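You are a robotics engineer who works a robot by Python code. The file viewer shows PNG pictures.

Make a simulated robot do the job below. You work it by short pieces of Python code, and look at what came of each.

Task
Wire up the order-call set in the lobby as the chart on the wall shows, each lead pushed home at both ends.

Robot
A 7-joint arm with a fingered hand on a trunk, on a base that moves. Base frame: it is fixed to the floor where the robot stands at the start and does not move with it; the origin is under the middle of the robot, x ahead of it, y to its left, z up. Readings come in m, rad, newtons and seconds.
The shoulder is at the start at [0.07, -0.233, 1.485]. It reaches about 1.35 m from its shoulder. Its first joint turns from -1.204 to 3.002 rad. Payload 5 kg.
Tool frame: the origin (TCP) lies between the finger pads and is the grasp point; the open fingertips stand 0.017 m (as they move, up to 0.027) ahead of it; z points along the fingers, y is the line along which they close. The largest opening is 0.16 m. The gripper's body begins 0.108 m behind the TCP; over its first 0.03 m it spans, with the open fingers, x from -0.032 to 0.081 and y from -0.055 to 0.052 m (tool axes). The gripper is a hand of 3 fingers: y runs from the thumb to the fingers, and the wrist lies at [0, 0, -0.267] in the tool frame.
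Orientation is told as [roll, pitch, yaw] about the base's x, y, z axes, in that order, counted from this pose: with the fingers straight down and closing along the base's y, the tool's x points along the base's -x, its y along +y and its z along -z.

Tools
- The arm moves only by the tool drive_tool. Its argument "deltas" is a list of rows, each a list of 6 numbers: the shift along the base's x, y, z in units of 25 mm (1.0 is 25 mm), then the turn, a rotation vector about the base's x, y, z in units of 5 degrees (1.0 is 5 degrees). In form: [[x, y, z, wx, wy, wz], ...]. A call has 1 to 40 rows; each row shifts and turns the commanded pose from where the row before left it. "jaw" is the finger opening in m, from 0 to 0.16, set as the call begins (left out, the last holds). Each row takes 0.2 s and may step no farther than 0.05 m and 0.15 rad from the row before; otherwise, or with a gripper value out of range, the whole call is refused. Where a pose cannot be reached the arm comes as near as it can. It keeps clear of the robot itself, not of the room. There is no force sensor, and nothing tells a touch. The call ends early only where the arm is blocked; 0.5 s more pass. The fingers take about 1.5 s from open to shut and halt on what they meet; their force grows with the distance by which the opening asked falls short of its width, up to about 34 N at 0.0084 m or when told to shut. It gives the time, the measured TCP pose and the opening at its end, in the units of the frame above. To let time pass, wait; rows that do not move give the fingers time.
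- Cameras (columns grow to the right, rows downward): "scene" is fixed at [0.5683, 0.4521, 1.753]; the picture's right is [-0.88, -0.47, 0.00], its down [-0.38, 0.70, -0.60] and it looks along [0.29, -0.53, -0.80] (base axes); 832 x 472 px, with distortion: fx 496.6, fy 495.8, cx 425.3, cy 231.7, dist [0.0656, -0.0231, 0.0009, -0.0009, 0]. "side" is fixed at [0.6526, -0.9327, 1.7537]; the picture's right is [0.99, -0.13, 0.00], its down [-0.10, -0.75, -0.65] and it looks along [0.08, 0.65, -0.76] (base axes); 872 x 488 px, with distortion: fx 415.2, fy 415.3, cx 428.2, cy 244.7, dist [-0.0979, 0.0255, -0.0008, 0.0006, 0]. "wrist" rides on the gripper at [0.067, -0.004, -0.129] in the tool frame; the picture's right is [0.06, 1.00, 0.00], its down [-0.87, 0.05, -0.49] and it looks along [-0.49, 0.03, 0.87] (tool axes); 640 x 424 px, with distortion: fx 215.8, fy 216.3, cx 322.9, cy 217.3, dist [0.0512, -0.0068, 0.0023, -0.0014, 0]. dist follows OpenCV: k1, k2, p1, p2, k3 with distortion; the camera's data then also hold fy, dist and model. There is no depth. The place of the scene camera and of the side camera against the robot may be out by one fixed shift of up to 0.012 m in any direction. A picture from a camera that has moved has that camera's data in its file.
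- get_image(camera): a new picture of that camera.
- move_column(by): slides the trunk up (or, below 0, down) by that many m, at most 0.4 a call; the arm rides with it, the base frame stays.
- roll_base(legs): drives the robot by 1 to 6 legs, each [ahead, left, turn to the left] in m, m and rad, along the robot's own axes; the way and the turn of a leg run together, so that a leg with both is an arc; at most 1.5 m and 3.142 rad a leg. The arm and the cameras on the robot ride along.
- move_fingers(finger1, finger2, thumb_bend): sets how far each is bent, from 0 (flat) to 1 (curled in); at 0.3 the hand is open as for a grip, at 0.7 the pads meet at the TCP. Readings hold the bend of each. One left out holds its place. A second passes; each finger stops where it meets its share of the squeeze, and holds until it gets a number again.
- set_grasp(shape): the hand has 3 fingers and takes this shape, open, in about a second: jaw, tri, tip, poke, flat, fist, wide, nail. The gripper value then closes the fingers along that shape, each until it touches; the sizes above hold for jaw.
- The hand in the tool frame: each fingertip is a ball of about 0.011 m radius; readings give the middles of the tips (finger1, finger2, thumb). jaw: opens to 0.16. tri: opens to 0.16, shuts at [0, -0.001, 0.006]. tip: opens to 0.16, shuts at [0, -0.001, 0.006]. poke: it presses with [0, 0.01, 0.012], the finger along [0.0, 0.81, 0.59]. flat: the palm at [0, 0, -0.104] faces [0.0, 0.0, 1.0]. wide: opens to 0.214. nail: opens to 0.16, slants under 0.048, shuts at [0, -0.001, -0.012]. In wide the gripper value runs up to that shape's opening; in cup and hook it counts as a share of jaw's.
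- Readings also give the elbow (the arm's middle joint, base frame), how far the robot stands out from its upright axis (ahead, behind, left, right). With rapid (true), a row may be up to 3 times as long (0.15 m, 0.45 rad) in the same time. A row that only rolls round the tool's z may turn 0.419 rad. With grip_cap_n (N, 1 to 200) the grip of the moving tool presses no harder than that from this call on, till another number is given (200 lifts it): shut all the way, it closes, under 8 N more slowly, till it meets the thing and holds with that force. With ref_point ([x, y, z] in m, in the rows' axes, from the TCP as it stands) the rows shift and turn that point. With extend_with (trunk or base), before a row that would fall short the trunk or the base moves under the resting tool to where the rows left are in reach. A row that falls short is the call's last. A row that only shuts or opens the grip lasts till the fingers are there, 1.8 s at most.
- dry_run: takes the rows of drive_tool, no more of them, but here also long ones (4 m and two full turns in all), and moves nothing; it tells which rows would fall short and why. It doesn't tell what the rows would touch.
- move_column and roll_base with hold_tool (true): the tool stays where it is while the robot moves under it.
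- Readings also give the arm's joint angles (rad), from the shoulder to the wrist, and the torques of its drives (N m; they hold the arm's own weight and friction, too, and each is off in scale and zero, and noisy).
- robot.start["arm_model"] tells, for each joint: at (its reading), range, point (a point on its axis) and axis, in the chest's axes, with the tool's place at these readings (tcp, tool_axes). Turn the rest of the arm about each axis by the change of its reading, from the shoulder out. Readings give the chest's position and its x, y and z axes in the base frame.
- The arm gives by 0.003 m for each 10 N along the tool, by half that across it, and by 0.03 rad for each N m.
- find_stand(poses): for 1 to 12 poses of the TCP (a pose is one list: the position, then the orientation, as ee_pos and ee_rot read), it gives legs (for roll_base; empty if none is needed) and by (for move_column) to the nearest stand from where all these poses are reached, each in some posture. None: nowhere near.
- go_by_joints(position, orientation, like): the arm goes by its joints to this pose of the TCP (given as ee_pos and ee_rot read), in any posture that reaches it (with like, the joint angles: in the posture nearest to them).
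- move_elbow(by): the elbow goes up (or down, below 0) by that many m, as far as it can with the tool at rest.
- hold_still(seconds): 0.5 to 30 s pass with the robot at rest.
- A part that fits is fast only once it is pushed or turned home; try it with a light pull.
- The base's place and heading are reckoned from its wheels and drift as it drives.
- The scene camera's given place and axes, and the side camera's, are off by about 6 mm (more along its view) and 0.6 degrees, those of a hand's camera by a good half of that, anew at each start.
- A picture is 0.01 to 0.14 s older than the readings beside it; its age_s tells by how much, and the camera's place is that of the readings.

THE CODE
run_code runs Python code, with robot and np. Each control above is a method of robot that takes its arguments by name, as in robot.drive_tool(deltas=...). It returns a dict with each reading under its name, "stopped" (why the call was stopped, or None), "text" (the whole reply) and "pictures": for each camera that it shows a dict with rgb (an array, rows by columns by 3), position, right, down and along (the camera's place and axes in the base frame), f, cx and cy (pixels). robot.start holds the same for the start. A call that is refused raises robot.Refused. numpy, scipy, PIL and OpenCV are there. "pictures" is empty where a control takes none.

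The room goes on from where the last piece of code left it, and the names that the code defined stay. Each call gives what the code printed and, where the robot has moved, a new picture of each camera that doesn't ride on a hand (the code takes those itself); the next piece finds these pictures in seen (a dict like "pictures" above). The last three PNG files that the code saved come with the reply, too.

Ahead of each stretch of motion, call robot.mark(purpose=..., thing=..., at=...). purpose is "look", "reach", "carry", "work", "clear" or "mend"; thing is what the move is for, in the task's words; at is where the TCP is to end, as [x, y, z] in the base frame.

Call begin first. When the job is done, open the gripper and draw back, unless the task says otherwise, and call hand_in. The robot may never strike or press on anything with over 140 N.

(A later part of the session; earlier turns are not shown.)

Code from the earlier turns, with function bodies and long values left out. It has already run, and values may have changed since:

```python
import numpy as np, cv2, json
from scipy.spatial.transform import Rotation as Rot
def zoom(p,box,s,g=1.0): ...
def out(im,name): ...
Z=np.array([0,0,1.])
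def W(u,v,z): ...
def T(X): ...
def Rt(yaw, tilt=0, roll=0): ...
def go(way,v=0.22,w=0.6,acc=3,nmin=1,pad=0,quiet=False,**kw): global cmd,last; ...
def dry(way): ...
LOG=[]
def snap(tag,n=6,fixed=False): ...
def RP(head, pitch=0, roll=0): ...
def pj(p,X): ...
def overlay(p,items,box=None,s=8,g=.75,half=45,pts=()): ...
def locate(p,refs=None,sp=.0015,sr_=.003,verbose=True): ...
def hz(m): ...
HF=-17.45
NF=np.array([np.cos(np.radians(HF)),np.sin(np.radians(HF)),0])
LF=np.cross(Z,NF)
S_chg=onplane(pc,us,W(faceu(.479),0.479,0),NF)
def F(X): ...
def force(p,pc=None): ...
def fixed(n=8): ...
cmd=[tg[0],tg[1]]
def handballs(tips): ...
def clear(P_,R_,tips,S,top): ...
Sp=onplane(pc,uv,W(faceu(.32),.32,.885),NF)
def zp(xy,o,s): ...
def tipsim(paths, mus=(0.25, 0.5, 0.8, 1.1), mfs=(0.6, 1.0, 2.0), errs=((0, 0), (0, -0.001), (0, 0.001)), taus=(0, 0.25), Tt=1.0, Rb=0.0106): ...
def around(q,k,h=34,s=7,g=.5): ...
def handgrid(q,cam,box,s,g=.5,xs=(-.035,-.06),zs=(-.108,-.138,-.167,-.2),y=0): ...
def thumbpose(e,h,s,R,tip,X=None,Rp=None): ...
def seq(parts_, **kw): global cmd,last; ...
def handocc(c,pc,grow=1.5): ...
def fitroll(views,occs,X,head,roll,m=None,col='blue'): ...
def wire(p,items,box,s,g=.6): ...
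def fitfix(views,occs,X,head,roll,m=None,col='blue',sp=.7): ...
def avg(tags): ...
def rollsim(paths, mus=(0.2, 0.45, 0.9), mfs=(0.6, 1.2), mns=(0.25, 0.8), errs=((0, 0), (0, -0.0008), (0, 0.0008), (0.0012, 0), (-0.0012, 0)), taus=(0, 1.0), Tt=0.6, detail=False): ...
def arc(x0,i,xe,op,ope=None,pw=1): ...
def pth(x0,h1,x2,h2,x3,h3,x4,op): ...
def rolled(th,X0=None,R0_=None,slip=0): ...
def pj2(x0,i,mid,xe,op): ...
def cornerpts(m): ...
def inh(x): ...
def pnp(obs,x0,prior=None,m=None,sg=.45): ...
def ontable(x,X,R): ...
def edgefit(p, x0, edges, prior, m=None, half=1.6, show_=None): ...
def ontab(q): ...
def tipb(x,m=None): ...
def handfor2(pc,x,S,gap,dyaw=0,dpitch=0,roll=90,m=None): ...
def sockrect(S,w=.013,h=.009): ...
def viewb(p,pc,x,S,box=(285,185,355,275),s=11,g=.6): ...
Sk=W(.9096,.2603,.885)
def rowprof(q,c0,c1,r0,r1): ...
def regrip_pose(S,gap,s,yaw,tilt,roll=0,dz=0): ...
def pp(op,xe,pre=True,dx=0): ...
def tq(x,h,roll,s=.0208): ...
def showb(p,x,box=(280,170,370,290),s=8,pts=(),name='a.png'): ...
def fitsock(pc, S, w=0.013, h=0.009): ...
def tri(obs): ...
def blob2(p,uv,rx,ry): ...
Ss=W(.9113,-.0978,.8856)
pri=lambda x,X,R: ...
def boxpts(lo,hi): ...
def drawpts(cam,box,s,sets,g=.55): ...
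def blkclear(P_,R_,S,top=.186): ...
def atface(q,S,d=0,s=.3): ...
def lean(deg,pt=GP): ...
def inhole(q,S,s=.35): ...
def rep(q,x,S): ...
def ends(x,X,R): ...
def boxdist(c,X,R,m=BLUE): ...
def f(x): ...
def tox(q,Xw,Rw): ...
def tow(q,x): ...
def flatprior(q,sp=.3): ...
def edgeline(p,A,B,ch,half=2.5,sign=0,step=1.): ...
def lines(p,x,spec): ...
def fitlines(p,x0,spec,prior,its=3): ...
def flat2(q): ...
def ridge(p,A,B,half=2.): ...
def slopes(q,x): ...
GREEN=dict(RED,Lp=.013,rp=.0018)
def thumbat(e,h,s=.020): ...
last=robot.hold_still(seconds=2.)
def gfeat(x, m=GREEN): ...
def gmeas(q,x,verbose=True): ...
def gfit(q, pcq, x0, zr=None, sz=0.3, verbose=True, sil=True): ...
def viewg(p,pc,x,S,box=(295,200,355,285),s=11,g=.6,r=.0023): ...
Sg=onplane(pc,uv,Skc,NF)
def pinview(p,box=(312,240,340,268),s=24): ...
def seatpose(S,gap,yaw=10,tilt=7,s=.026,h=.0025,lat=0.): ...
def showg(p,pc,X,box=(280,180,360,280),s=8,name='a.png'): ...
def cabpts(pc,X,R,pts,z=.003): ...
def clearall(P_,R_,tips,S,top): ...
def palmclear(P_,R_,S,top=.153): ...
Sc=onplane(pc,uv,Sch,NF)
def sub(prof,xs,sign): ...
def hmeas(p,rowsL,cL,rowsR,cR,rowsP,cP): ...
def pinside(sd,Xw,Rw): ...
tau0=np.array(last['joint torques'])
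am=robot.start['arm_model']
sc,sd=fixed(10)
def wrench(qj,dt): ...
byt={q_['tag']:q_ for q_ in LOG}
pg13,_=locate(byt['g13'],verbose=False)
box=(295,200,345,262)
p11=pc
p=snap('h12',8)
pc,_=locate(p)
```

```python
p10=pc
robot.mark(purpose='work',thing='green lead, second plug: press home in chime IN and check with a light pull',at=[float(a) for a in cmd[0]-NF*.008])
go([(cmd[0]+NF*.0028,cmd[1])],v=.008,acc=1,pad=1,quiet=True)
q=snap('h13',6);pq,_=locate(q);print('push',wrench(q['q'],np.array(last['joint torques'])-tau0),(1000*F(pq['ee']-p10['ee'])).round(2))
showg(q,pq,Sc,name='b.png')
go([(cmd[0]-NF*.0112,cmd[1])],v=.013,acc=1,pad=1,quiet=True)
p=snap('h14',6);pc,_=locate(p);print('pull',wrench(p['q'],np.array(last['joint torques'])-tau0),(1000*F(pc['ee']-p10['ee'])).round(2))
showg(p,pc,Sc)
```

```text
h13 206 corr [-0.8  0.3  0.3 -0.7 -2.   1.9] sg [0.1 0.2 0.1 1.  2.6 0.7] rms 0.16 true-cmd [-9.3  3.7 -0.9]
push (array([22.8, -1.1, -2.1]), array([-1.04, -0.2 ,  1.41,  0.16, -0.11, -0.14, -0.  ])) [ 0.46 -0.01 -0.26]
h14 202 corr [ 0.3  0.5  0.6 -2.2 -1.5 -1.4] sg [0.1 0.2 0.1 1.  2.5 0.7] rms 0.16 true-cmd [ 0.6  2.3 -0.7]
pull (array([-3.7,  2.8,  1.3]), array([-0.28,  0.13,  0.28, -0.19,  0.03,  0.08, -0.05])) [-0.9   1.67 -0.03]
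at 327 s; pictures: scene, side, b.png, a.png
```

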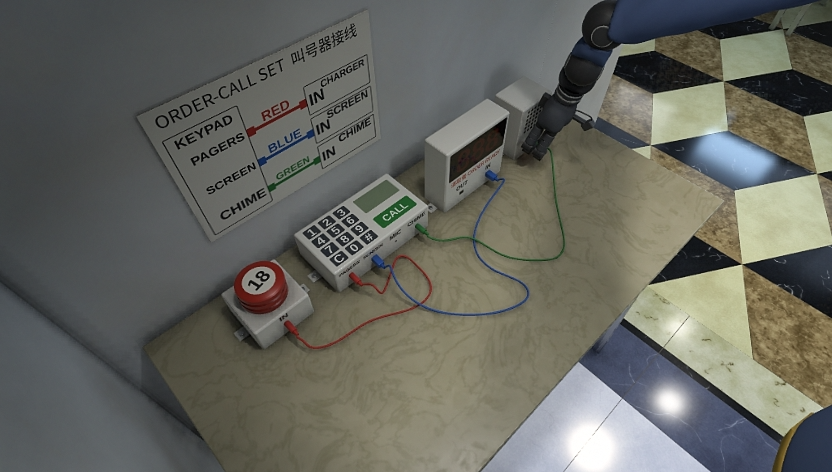

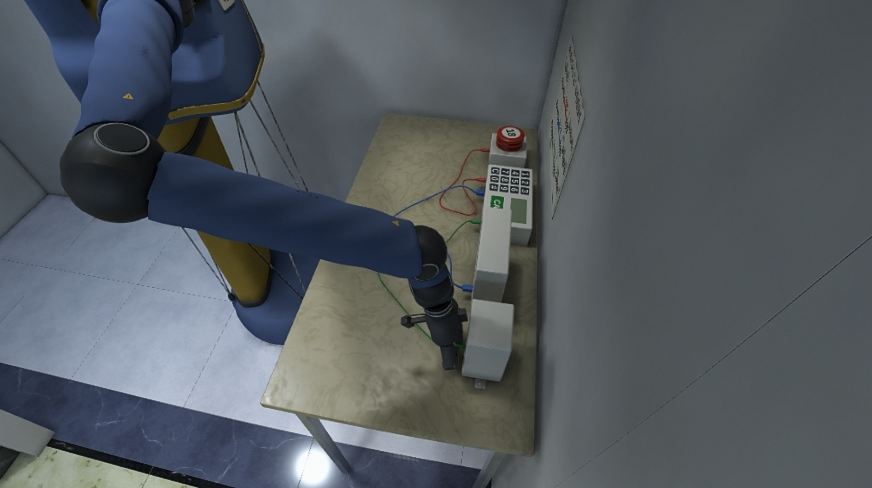

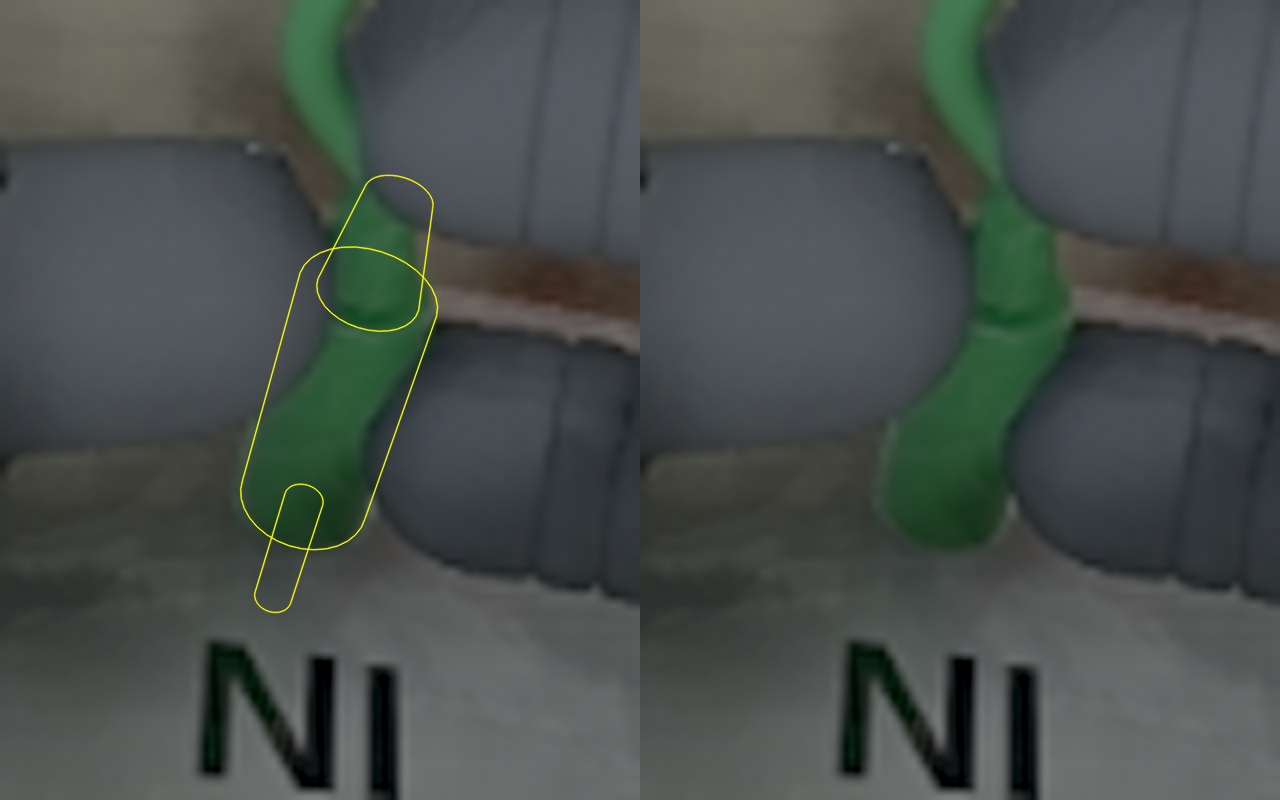

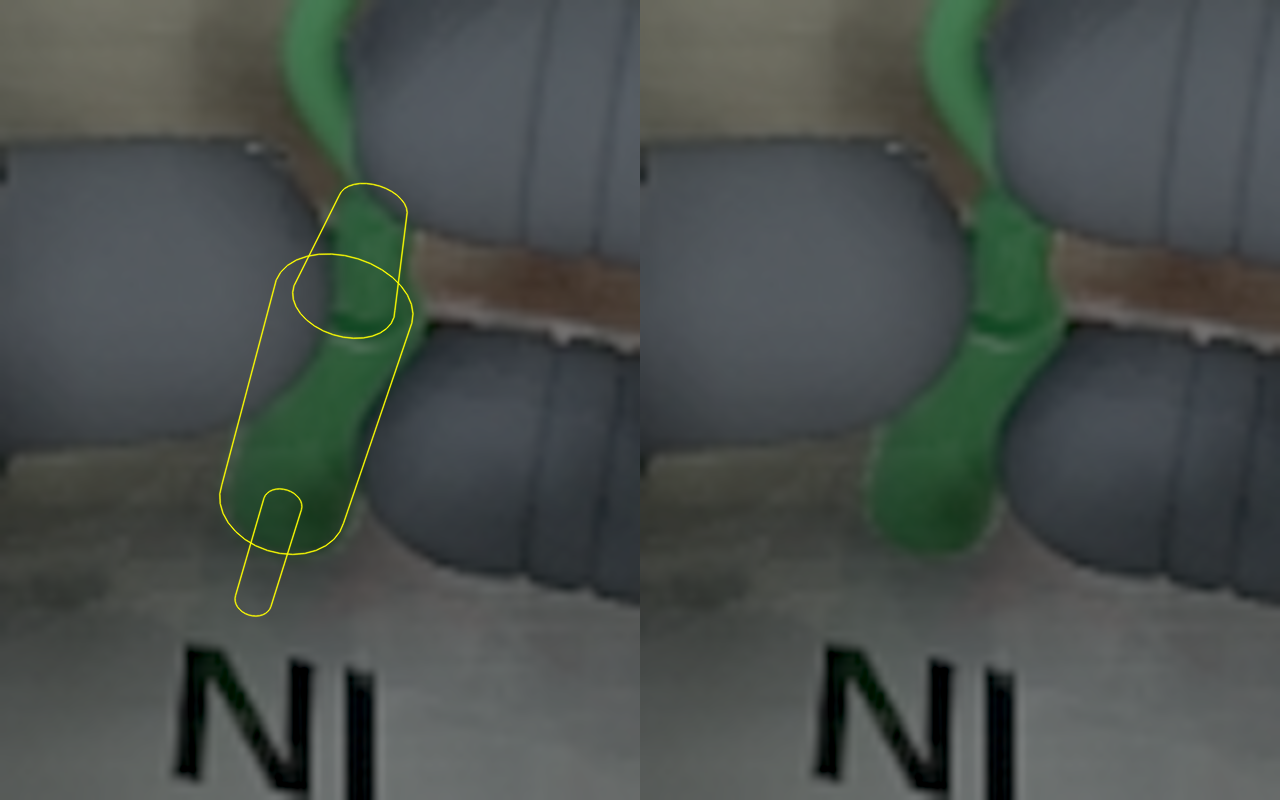

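```python
Ph=cmd[0]+Z*.045-NF*.012
robot.mark(purpose='clear',thing='green lead, second plug',at=[float(a) for a in Ph])
seq([([(cmd[0]+NF*.0008-LF*.0006,cmd[1])],.01,1,2),([(cmd[0]+Z*.025-NF*.002,cmd[1]),(Ph,cmd[1])],.08,2,0)],jaw=.04)
p=snap('h15',8);pc,_=locate(p)
showg(p,pc,Sc,box=(285,145,365,235),s=8)
out(zoom(p,(0,0,640,424),2,.7),'b.png')
```

```text
t 329.0 stop None pos [ 0.7504 -0.5129  0.9199] uvz [ 0.8708 -0.2605  0.9199] rot [ -0.06 -11.75  -7.79] 
  err mm(uvz) [-2.6  2.8 -1.5] deg [-0.02  0.26 -0.35] gap 0.0397 bend [0.64, 0.65, 0.5] 
  tips [[0.0149, 0.031, -0.0121], [-0.0156, 0.0301, -0.0121], [-0.0006, -0.0336, -0.0135]] 
  q [1.45, 1.477, -1.888, 1.602, -0.934, -0.082, 0.243] tau [22.66, 5.71, 14.01, -1.57, 0.64, -0.22, -0.22]
h15 374 corr [ 1.  -0.7  1.7 -0.1 -3.5  1.8] sg [0.1 0.1 0.1 0.7 1.6 0.5] rms 0.16 true-cmd [-0.6  2.8  0.2]
at 329 s; pictures: scene, side, a.png, b.png
```

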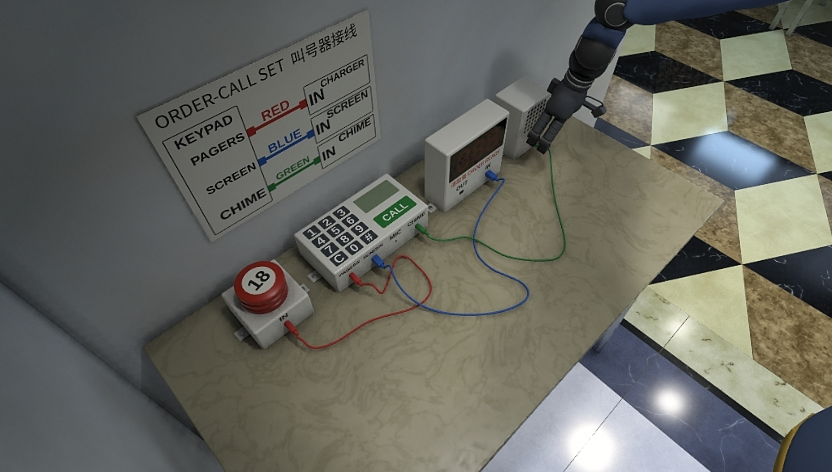

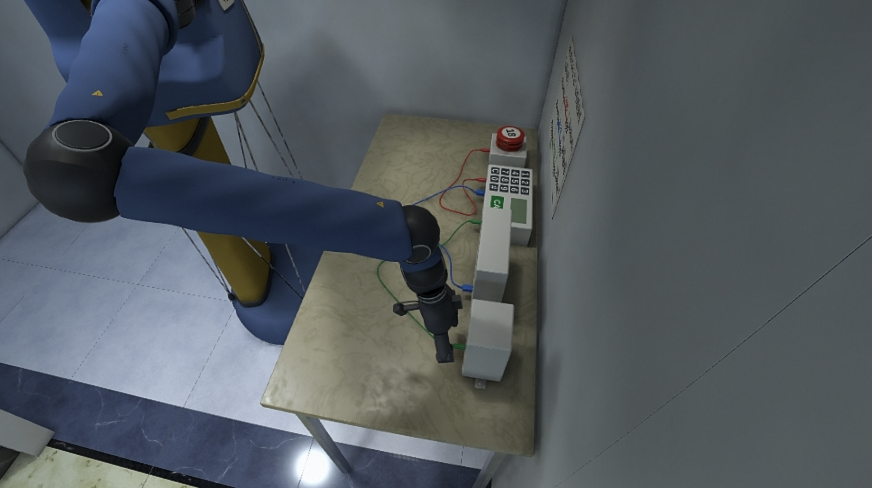

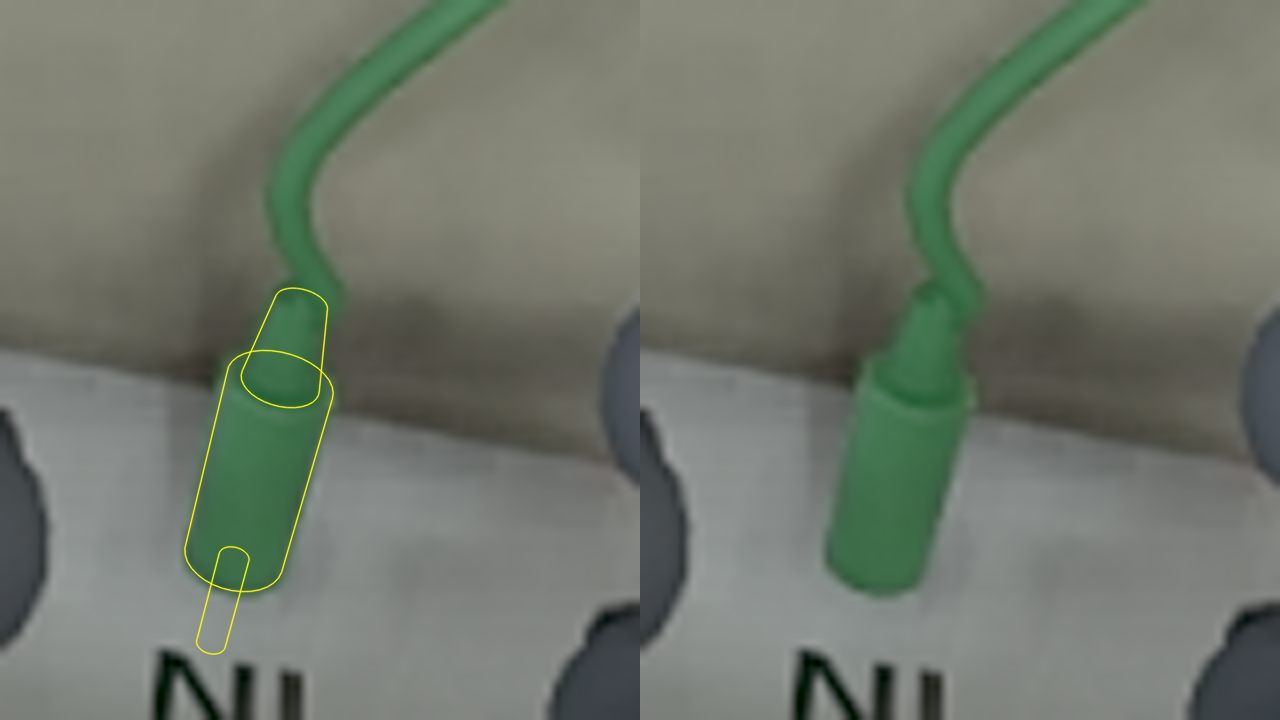

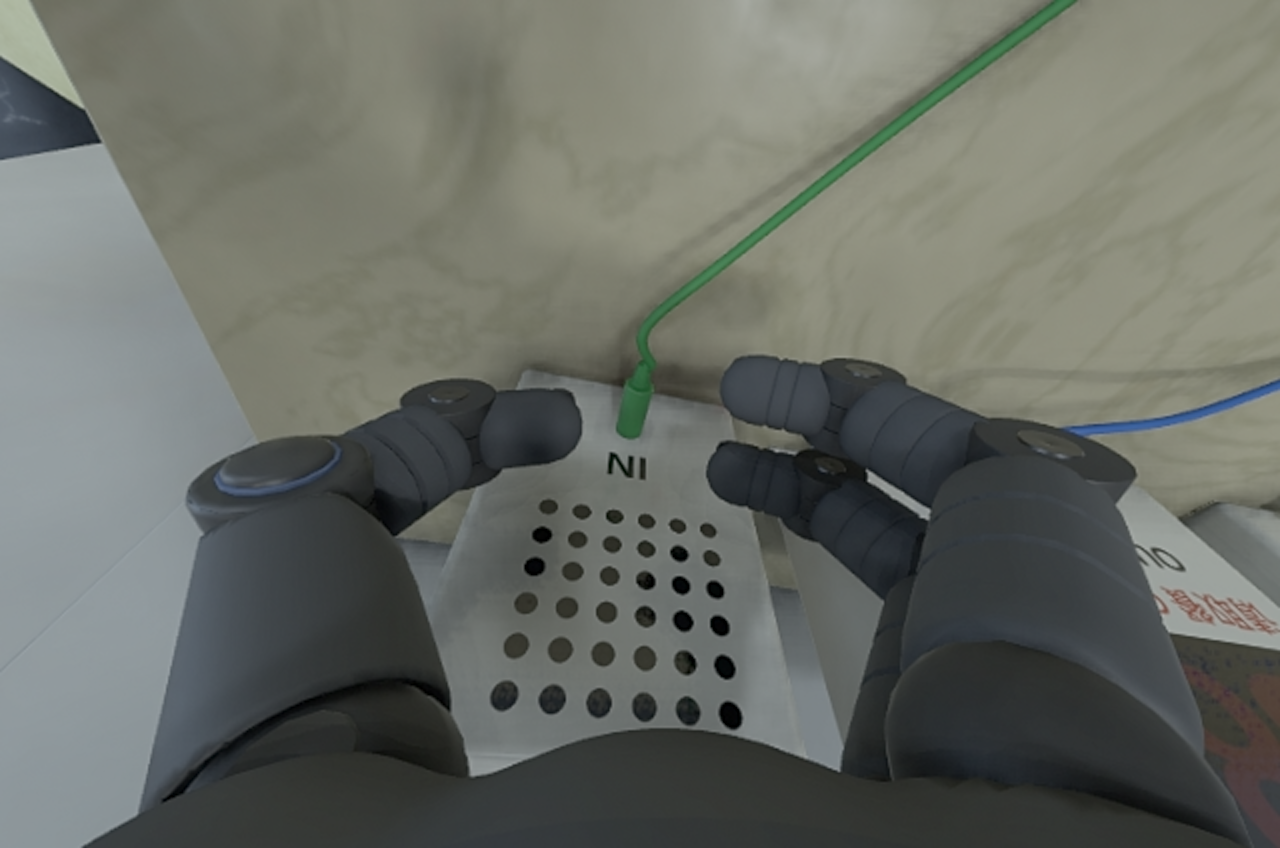

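```python
Pe=W(.64,-.30,1.07);Re=Rt(HF+5,12)
way=[(cmd[0]-NF*.05+Z*.035,cmd[1]),(Pe,Re)]
print(dry(way).split('\n')[0])
robot.mark(purpose='clear',thing='the wired order-call set',at=[float(a) for a in Pe])
go(way,v=.2,acc=4,jaw=.12)
sc,sd=fixed(16)
def tile(pic,S,h=26,s=8):
    c=pj(pic,S-NF*.012);x0,y0=int(c[0])-h,int(c[1])-h;return zoom(pic,(x0,y0,x0+2*h,y0+2*h),s,.65)
SS=[Sp,Sk,Ss,Sg,Sc]
print([T(S).round(3) for S in SS]);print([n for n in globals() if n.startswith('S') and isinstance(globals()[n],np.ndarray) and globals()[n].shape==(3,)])
out(zoom(sc,(210,60,600,370),4,.7),'a.png')
out(zoom(sd,(440,125,530,385),5,.7),'b.png')
```

```text
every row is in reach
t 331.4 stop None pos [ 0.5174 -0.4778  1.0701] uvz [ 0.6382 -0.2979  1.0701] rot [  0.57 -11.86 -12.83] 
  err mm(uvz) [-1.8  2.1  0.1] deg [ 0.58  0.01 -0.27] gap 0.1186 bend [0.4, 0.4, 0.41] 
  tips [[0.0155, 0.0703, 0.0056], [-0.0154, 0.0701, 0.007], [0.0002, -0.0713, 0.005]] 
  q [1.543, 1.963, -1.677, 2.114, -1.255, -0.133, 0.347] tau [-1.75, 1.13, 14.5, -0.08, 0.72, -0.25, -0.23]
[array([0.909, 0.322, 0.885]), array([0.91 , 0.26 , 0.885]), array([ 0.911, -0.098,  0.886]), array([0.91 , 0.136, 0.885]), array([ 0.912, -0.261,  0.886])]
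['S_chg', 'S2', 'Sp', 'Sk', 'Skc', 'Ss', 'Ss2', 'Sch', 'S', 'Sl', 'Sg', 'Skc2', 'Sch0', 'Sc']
at 331 s; pictures: scene, side, a.png, b.png
```

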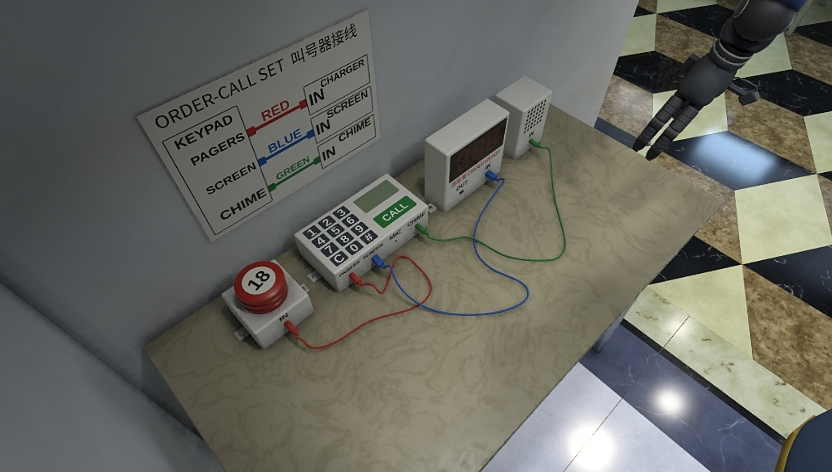

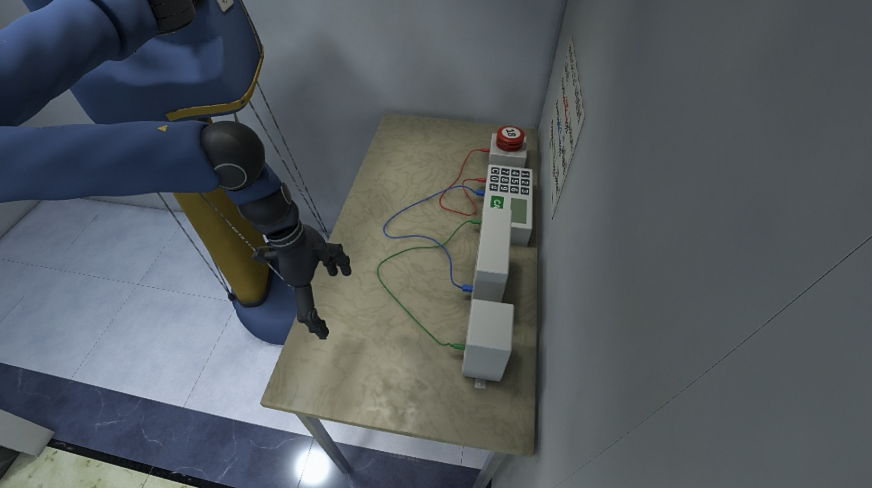

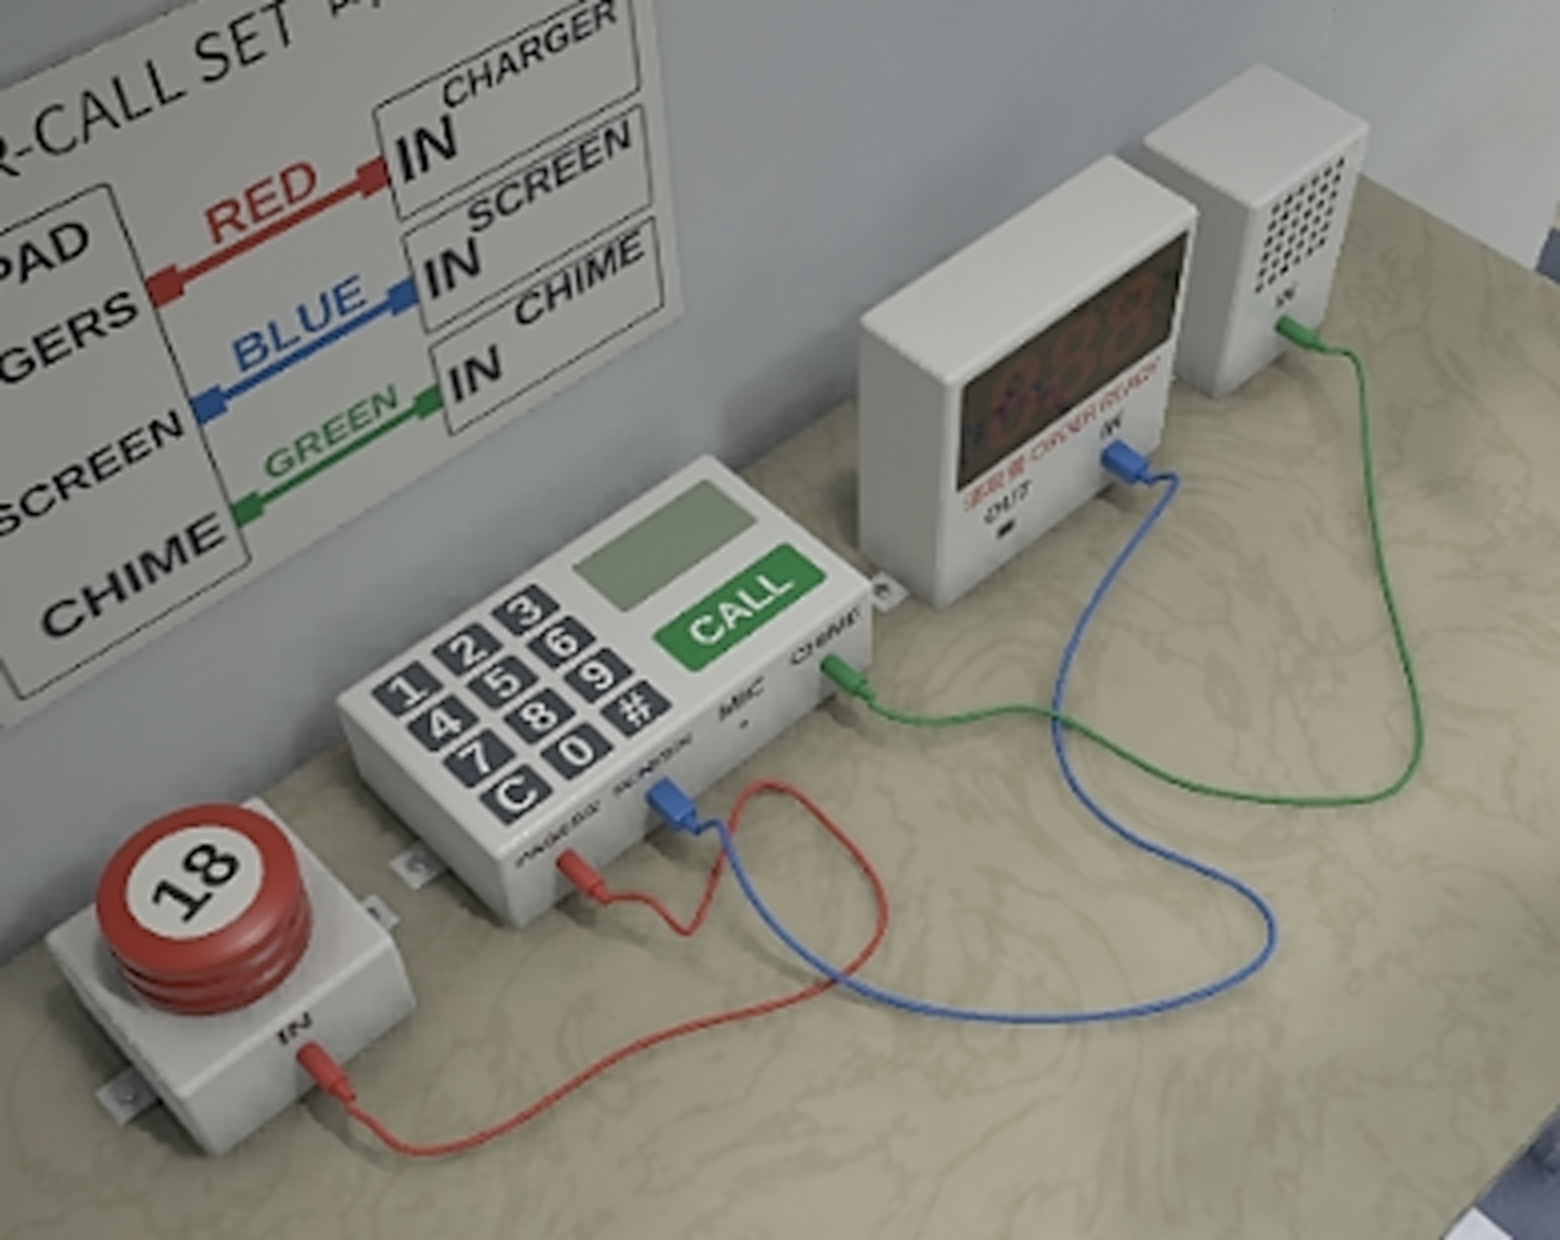

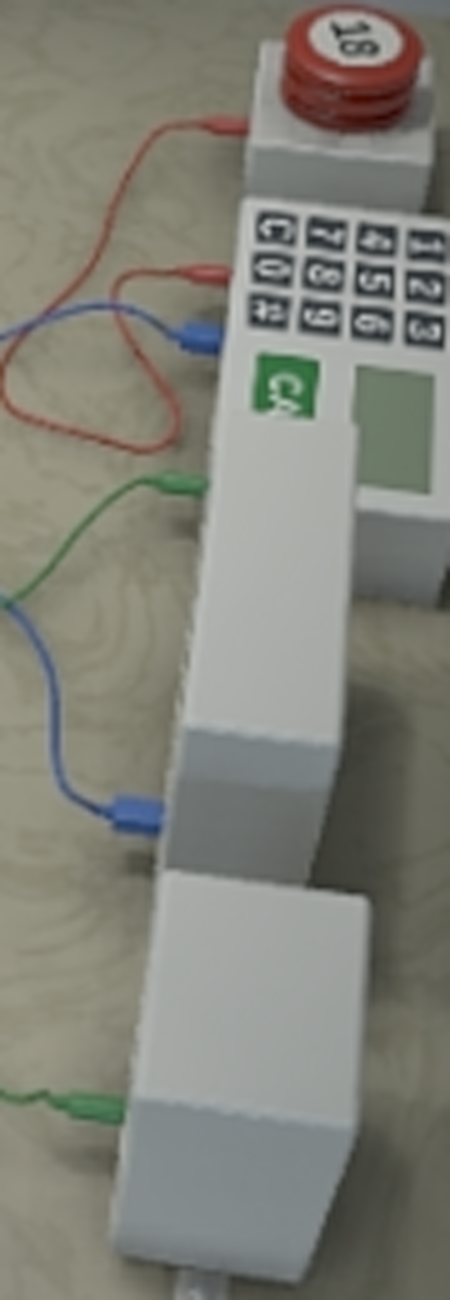

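```python
SS=[S_chg,Sp,Sk,Sg,Ss,Sc]
out(np.vstack([np.hstack([tile(sd,S_,13,10) for S_ in SS]),np.hstack([tile(sc,S_,13,10) for S_ in SS])]),'a.png')
```

```text
at 331 s; pictures: a.png
```

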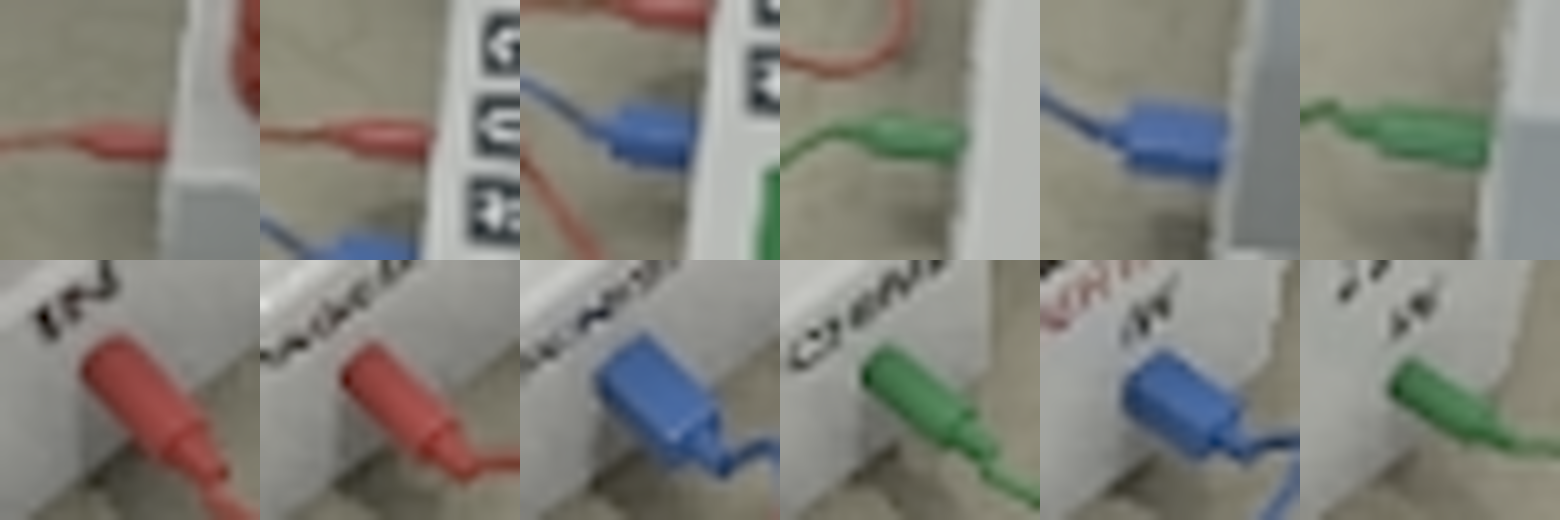

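Request:
hand_in()

```text
Handed in.
```

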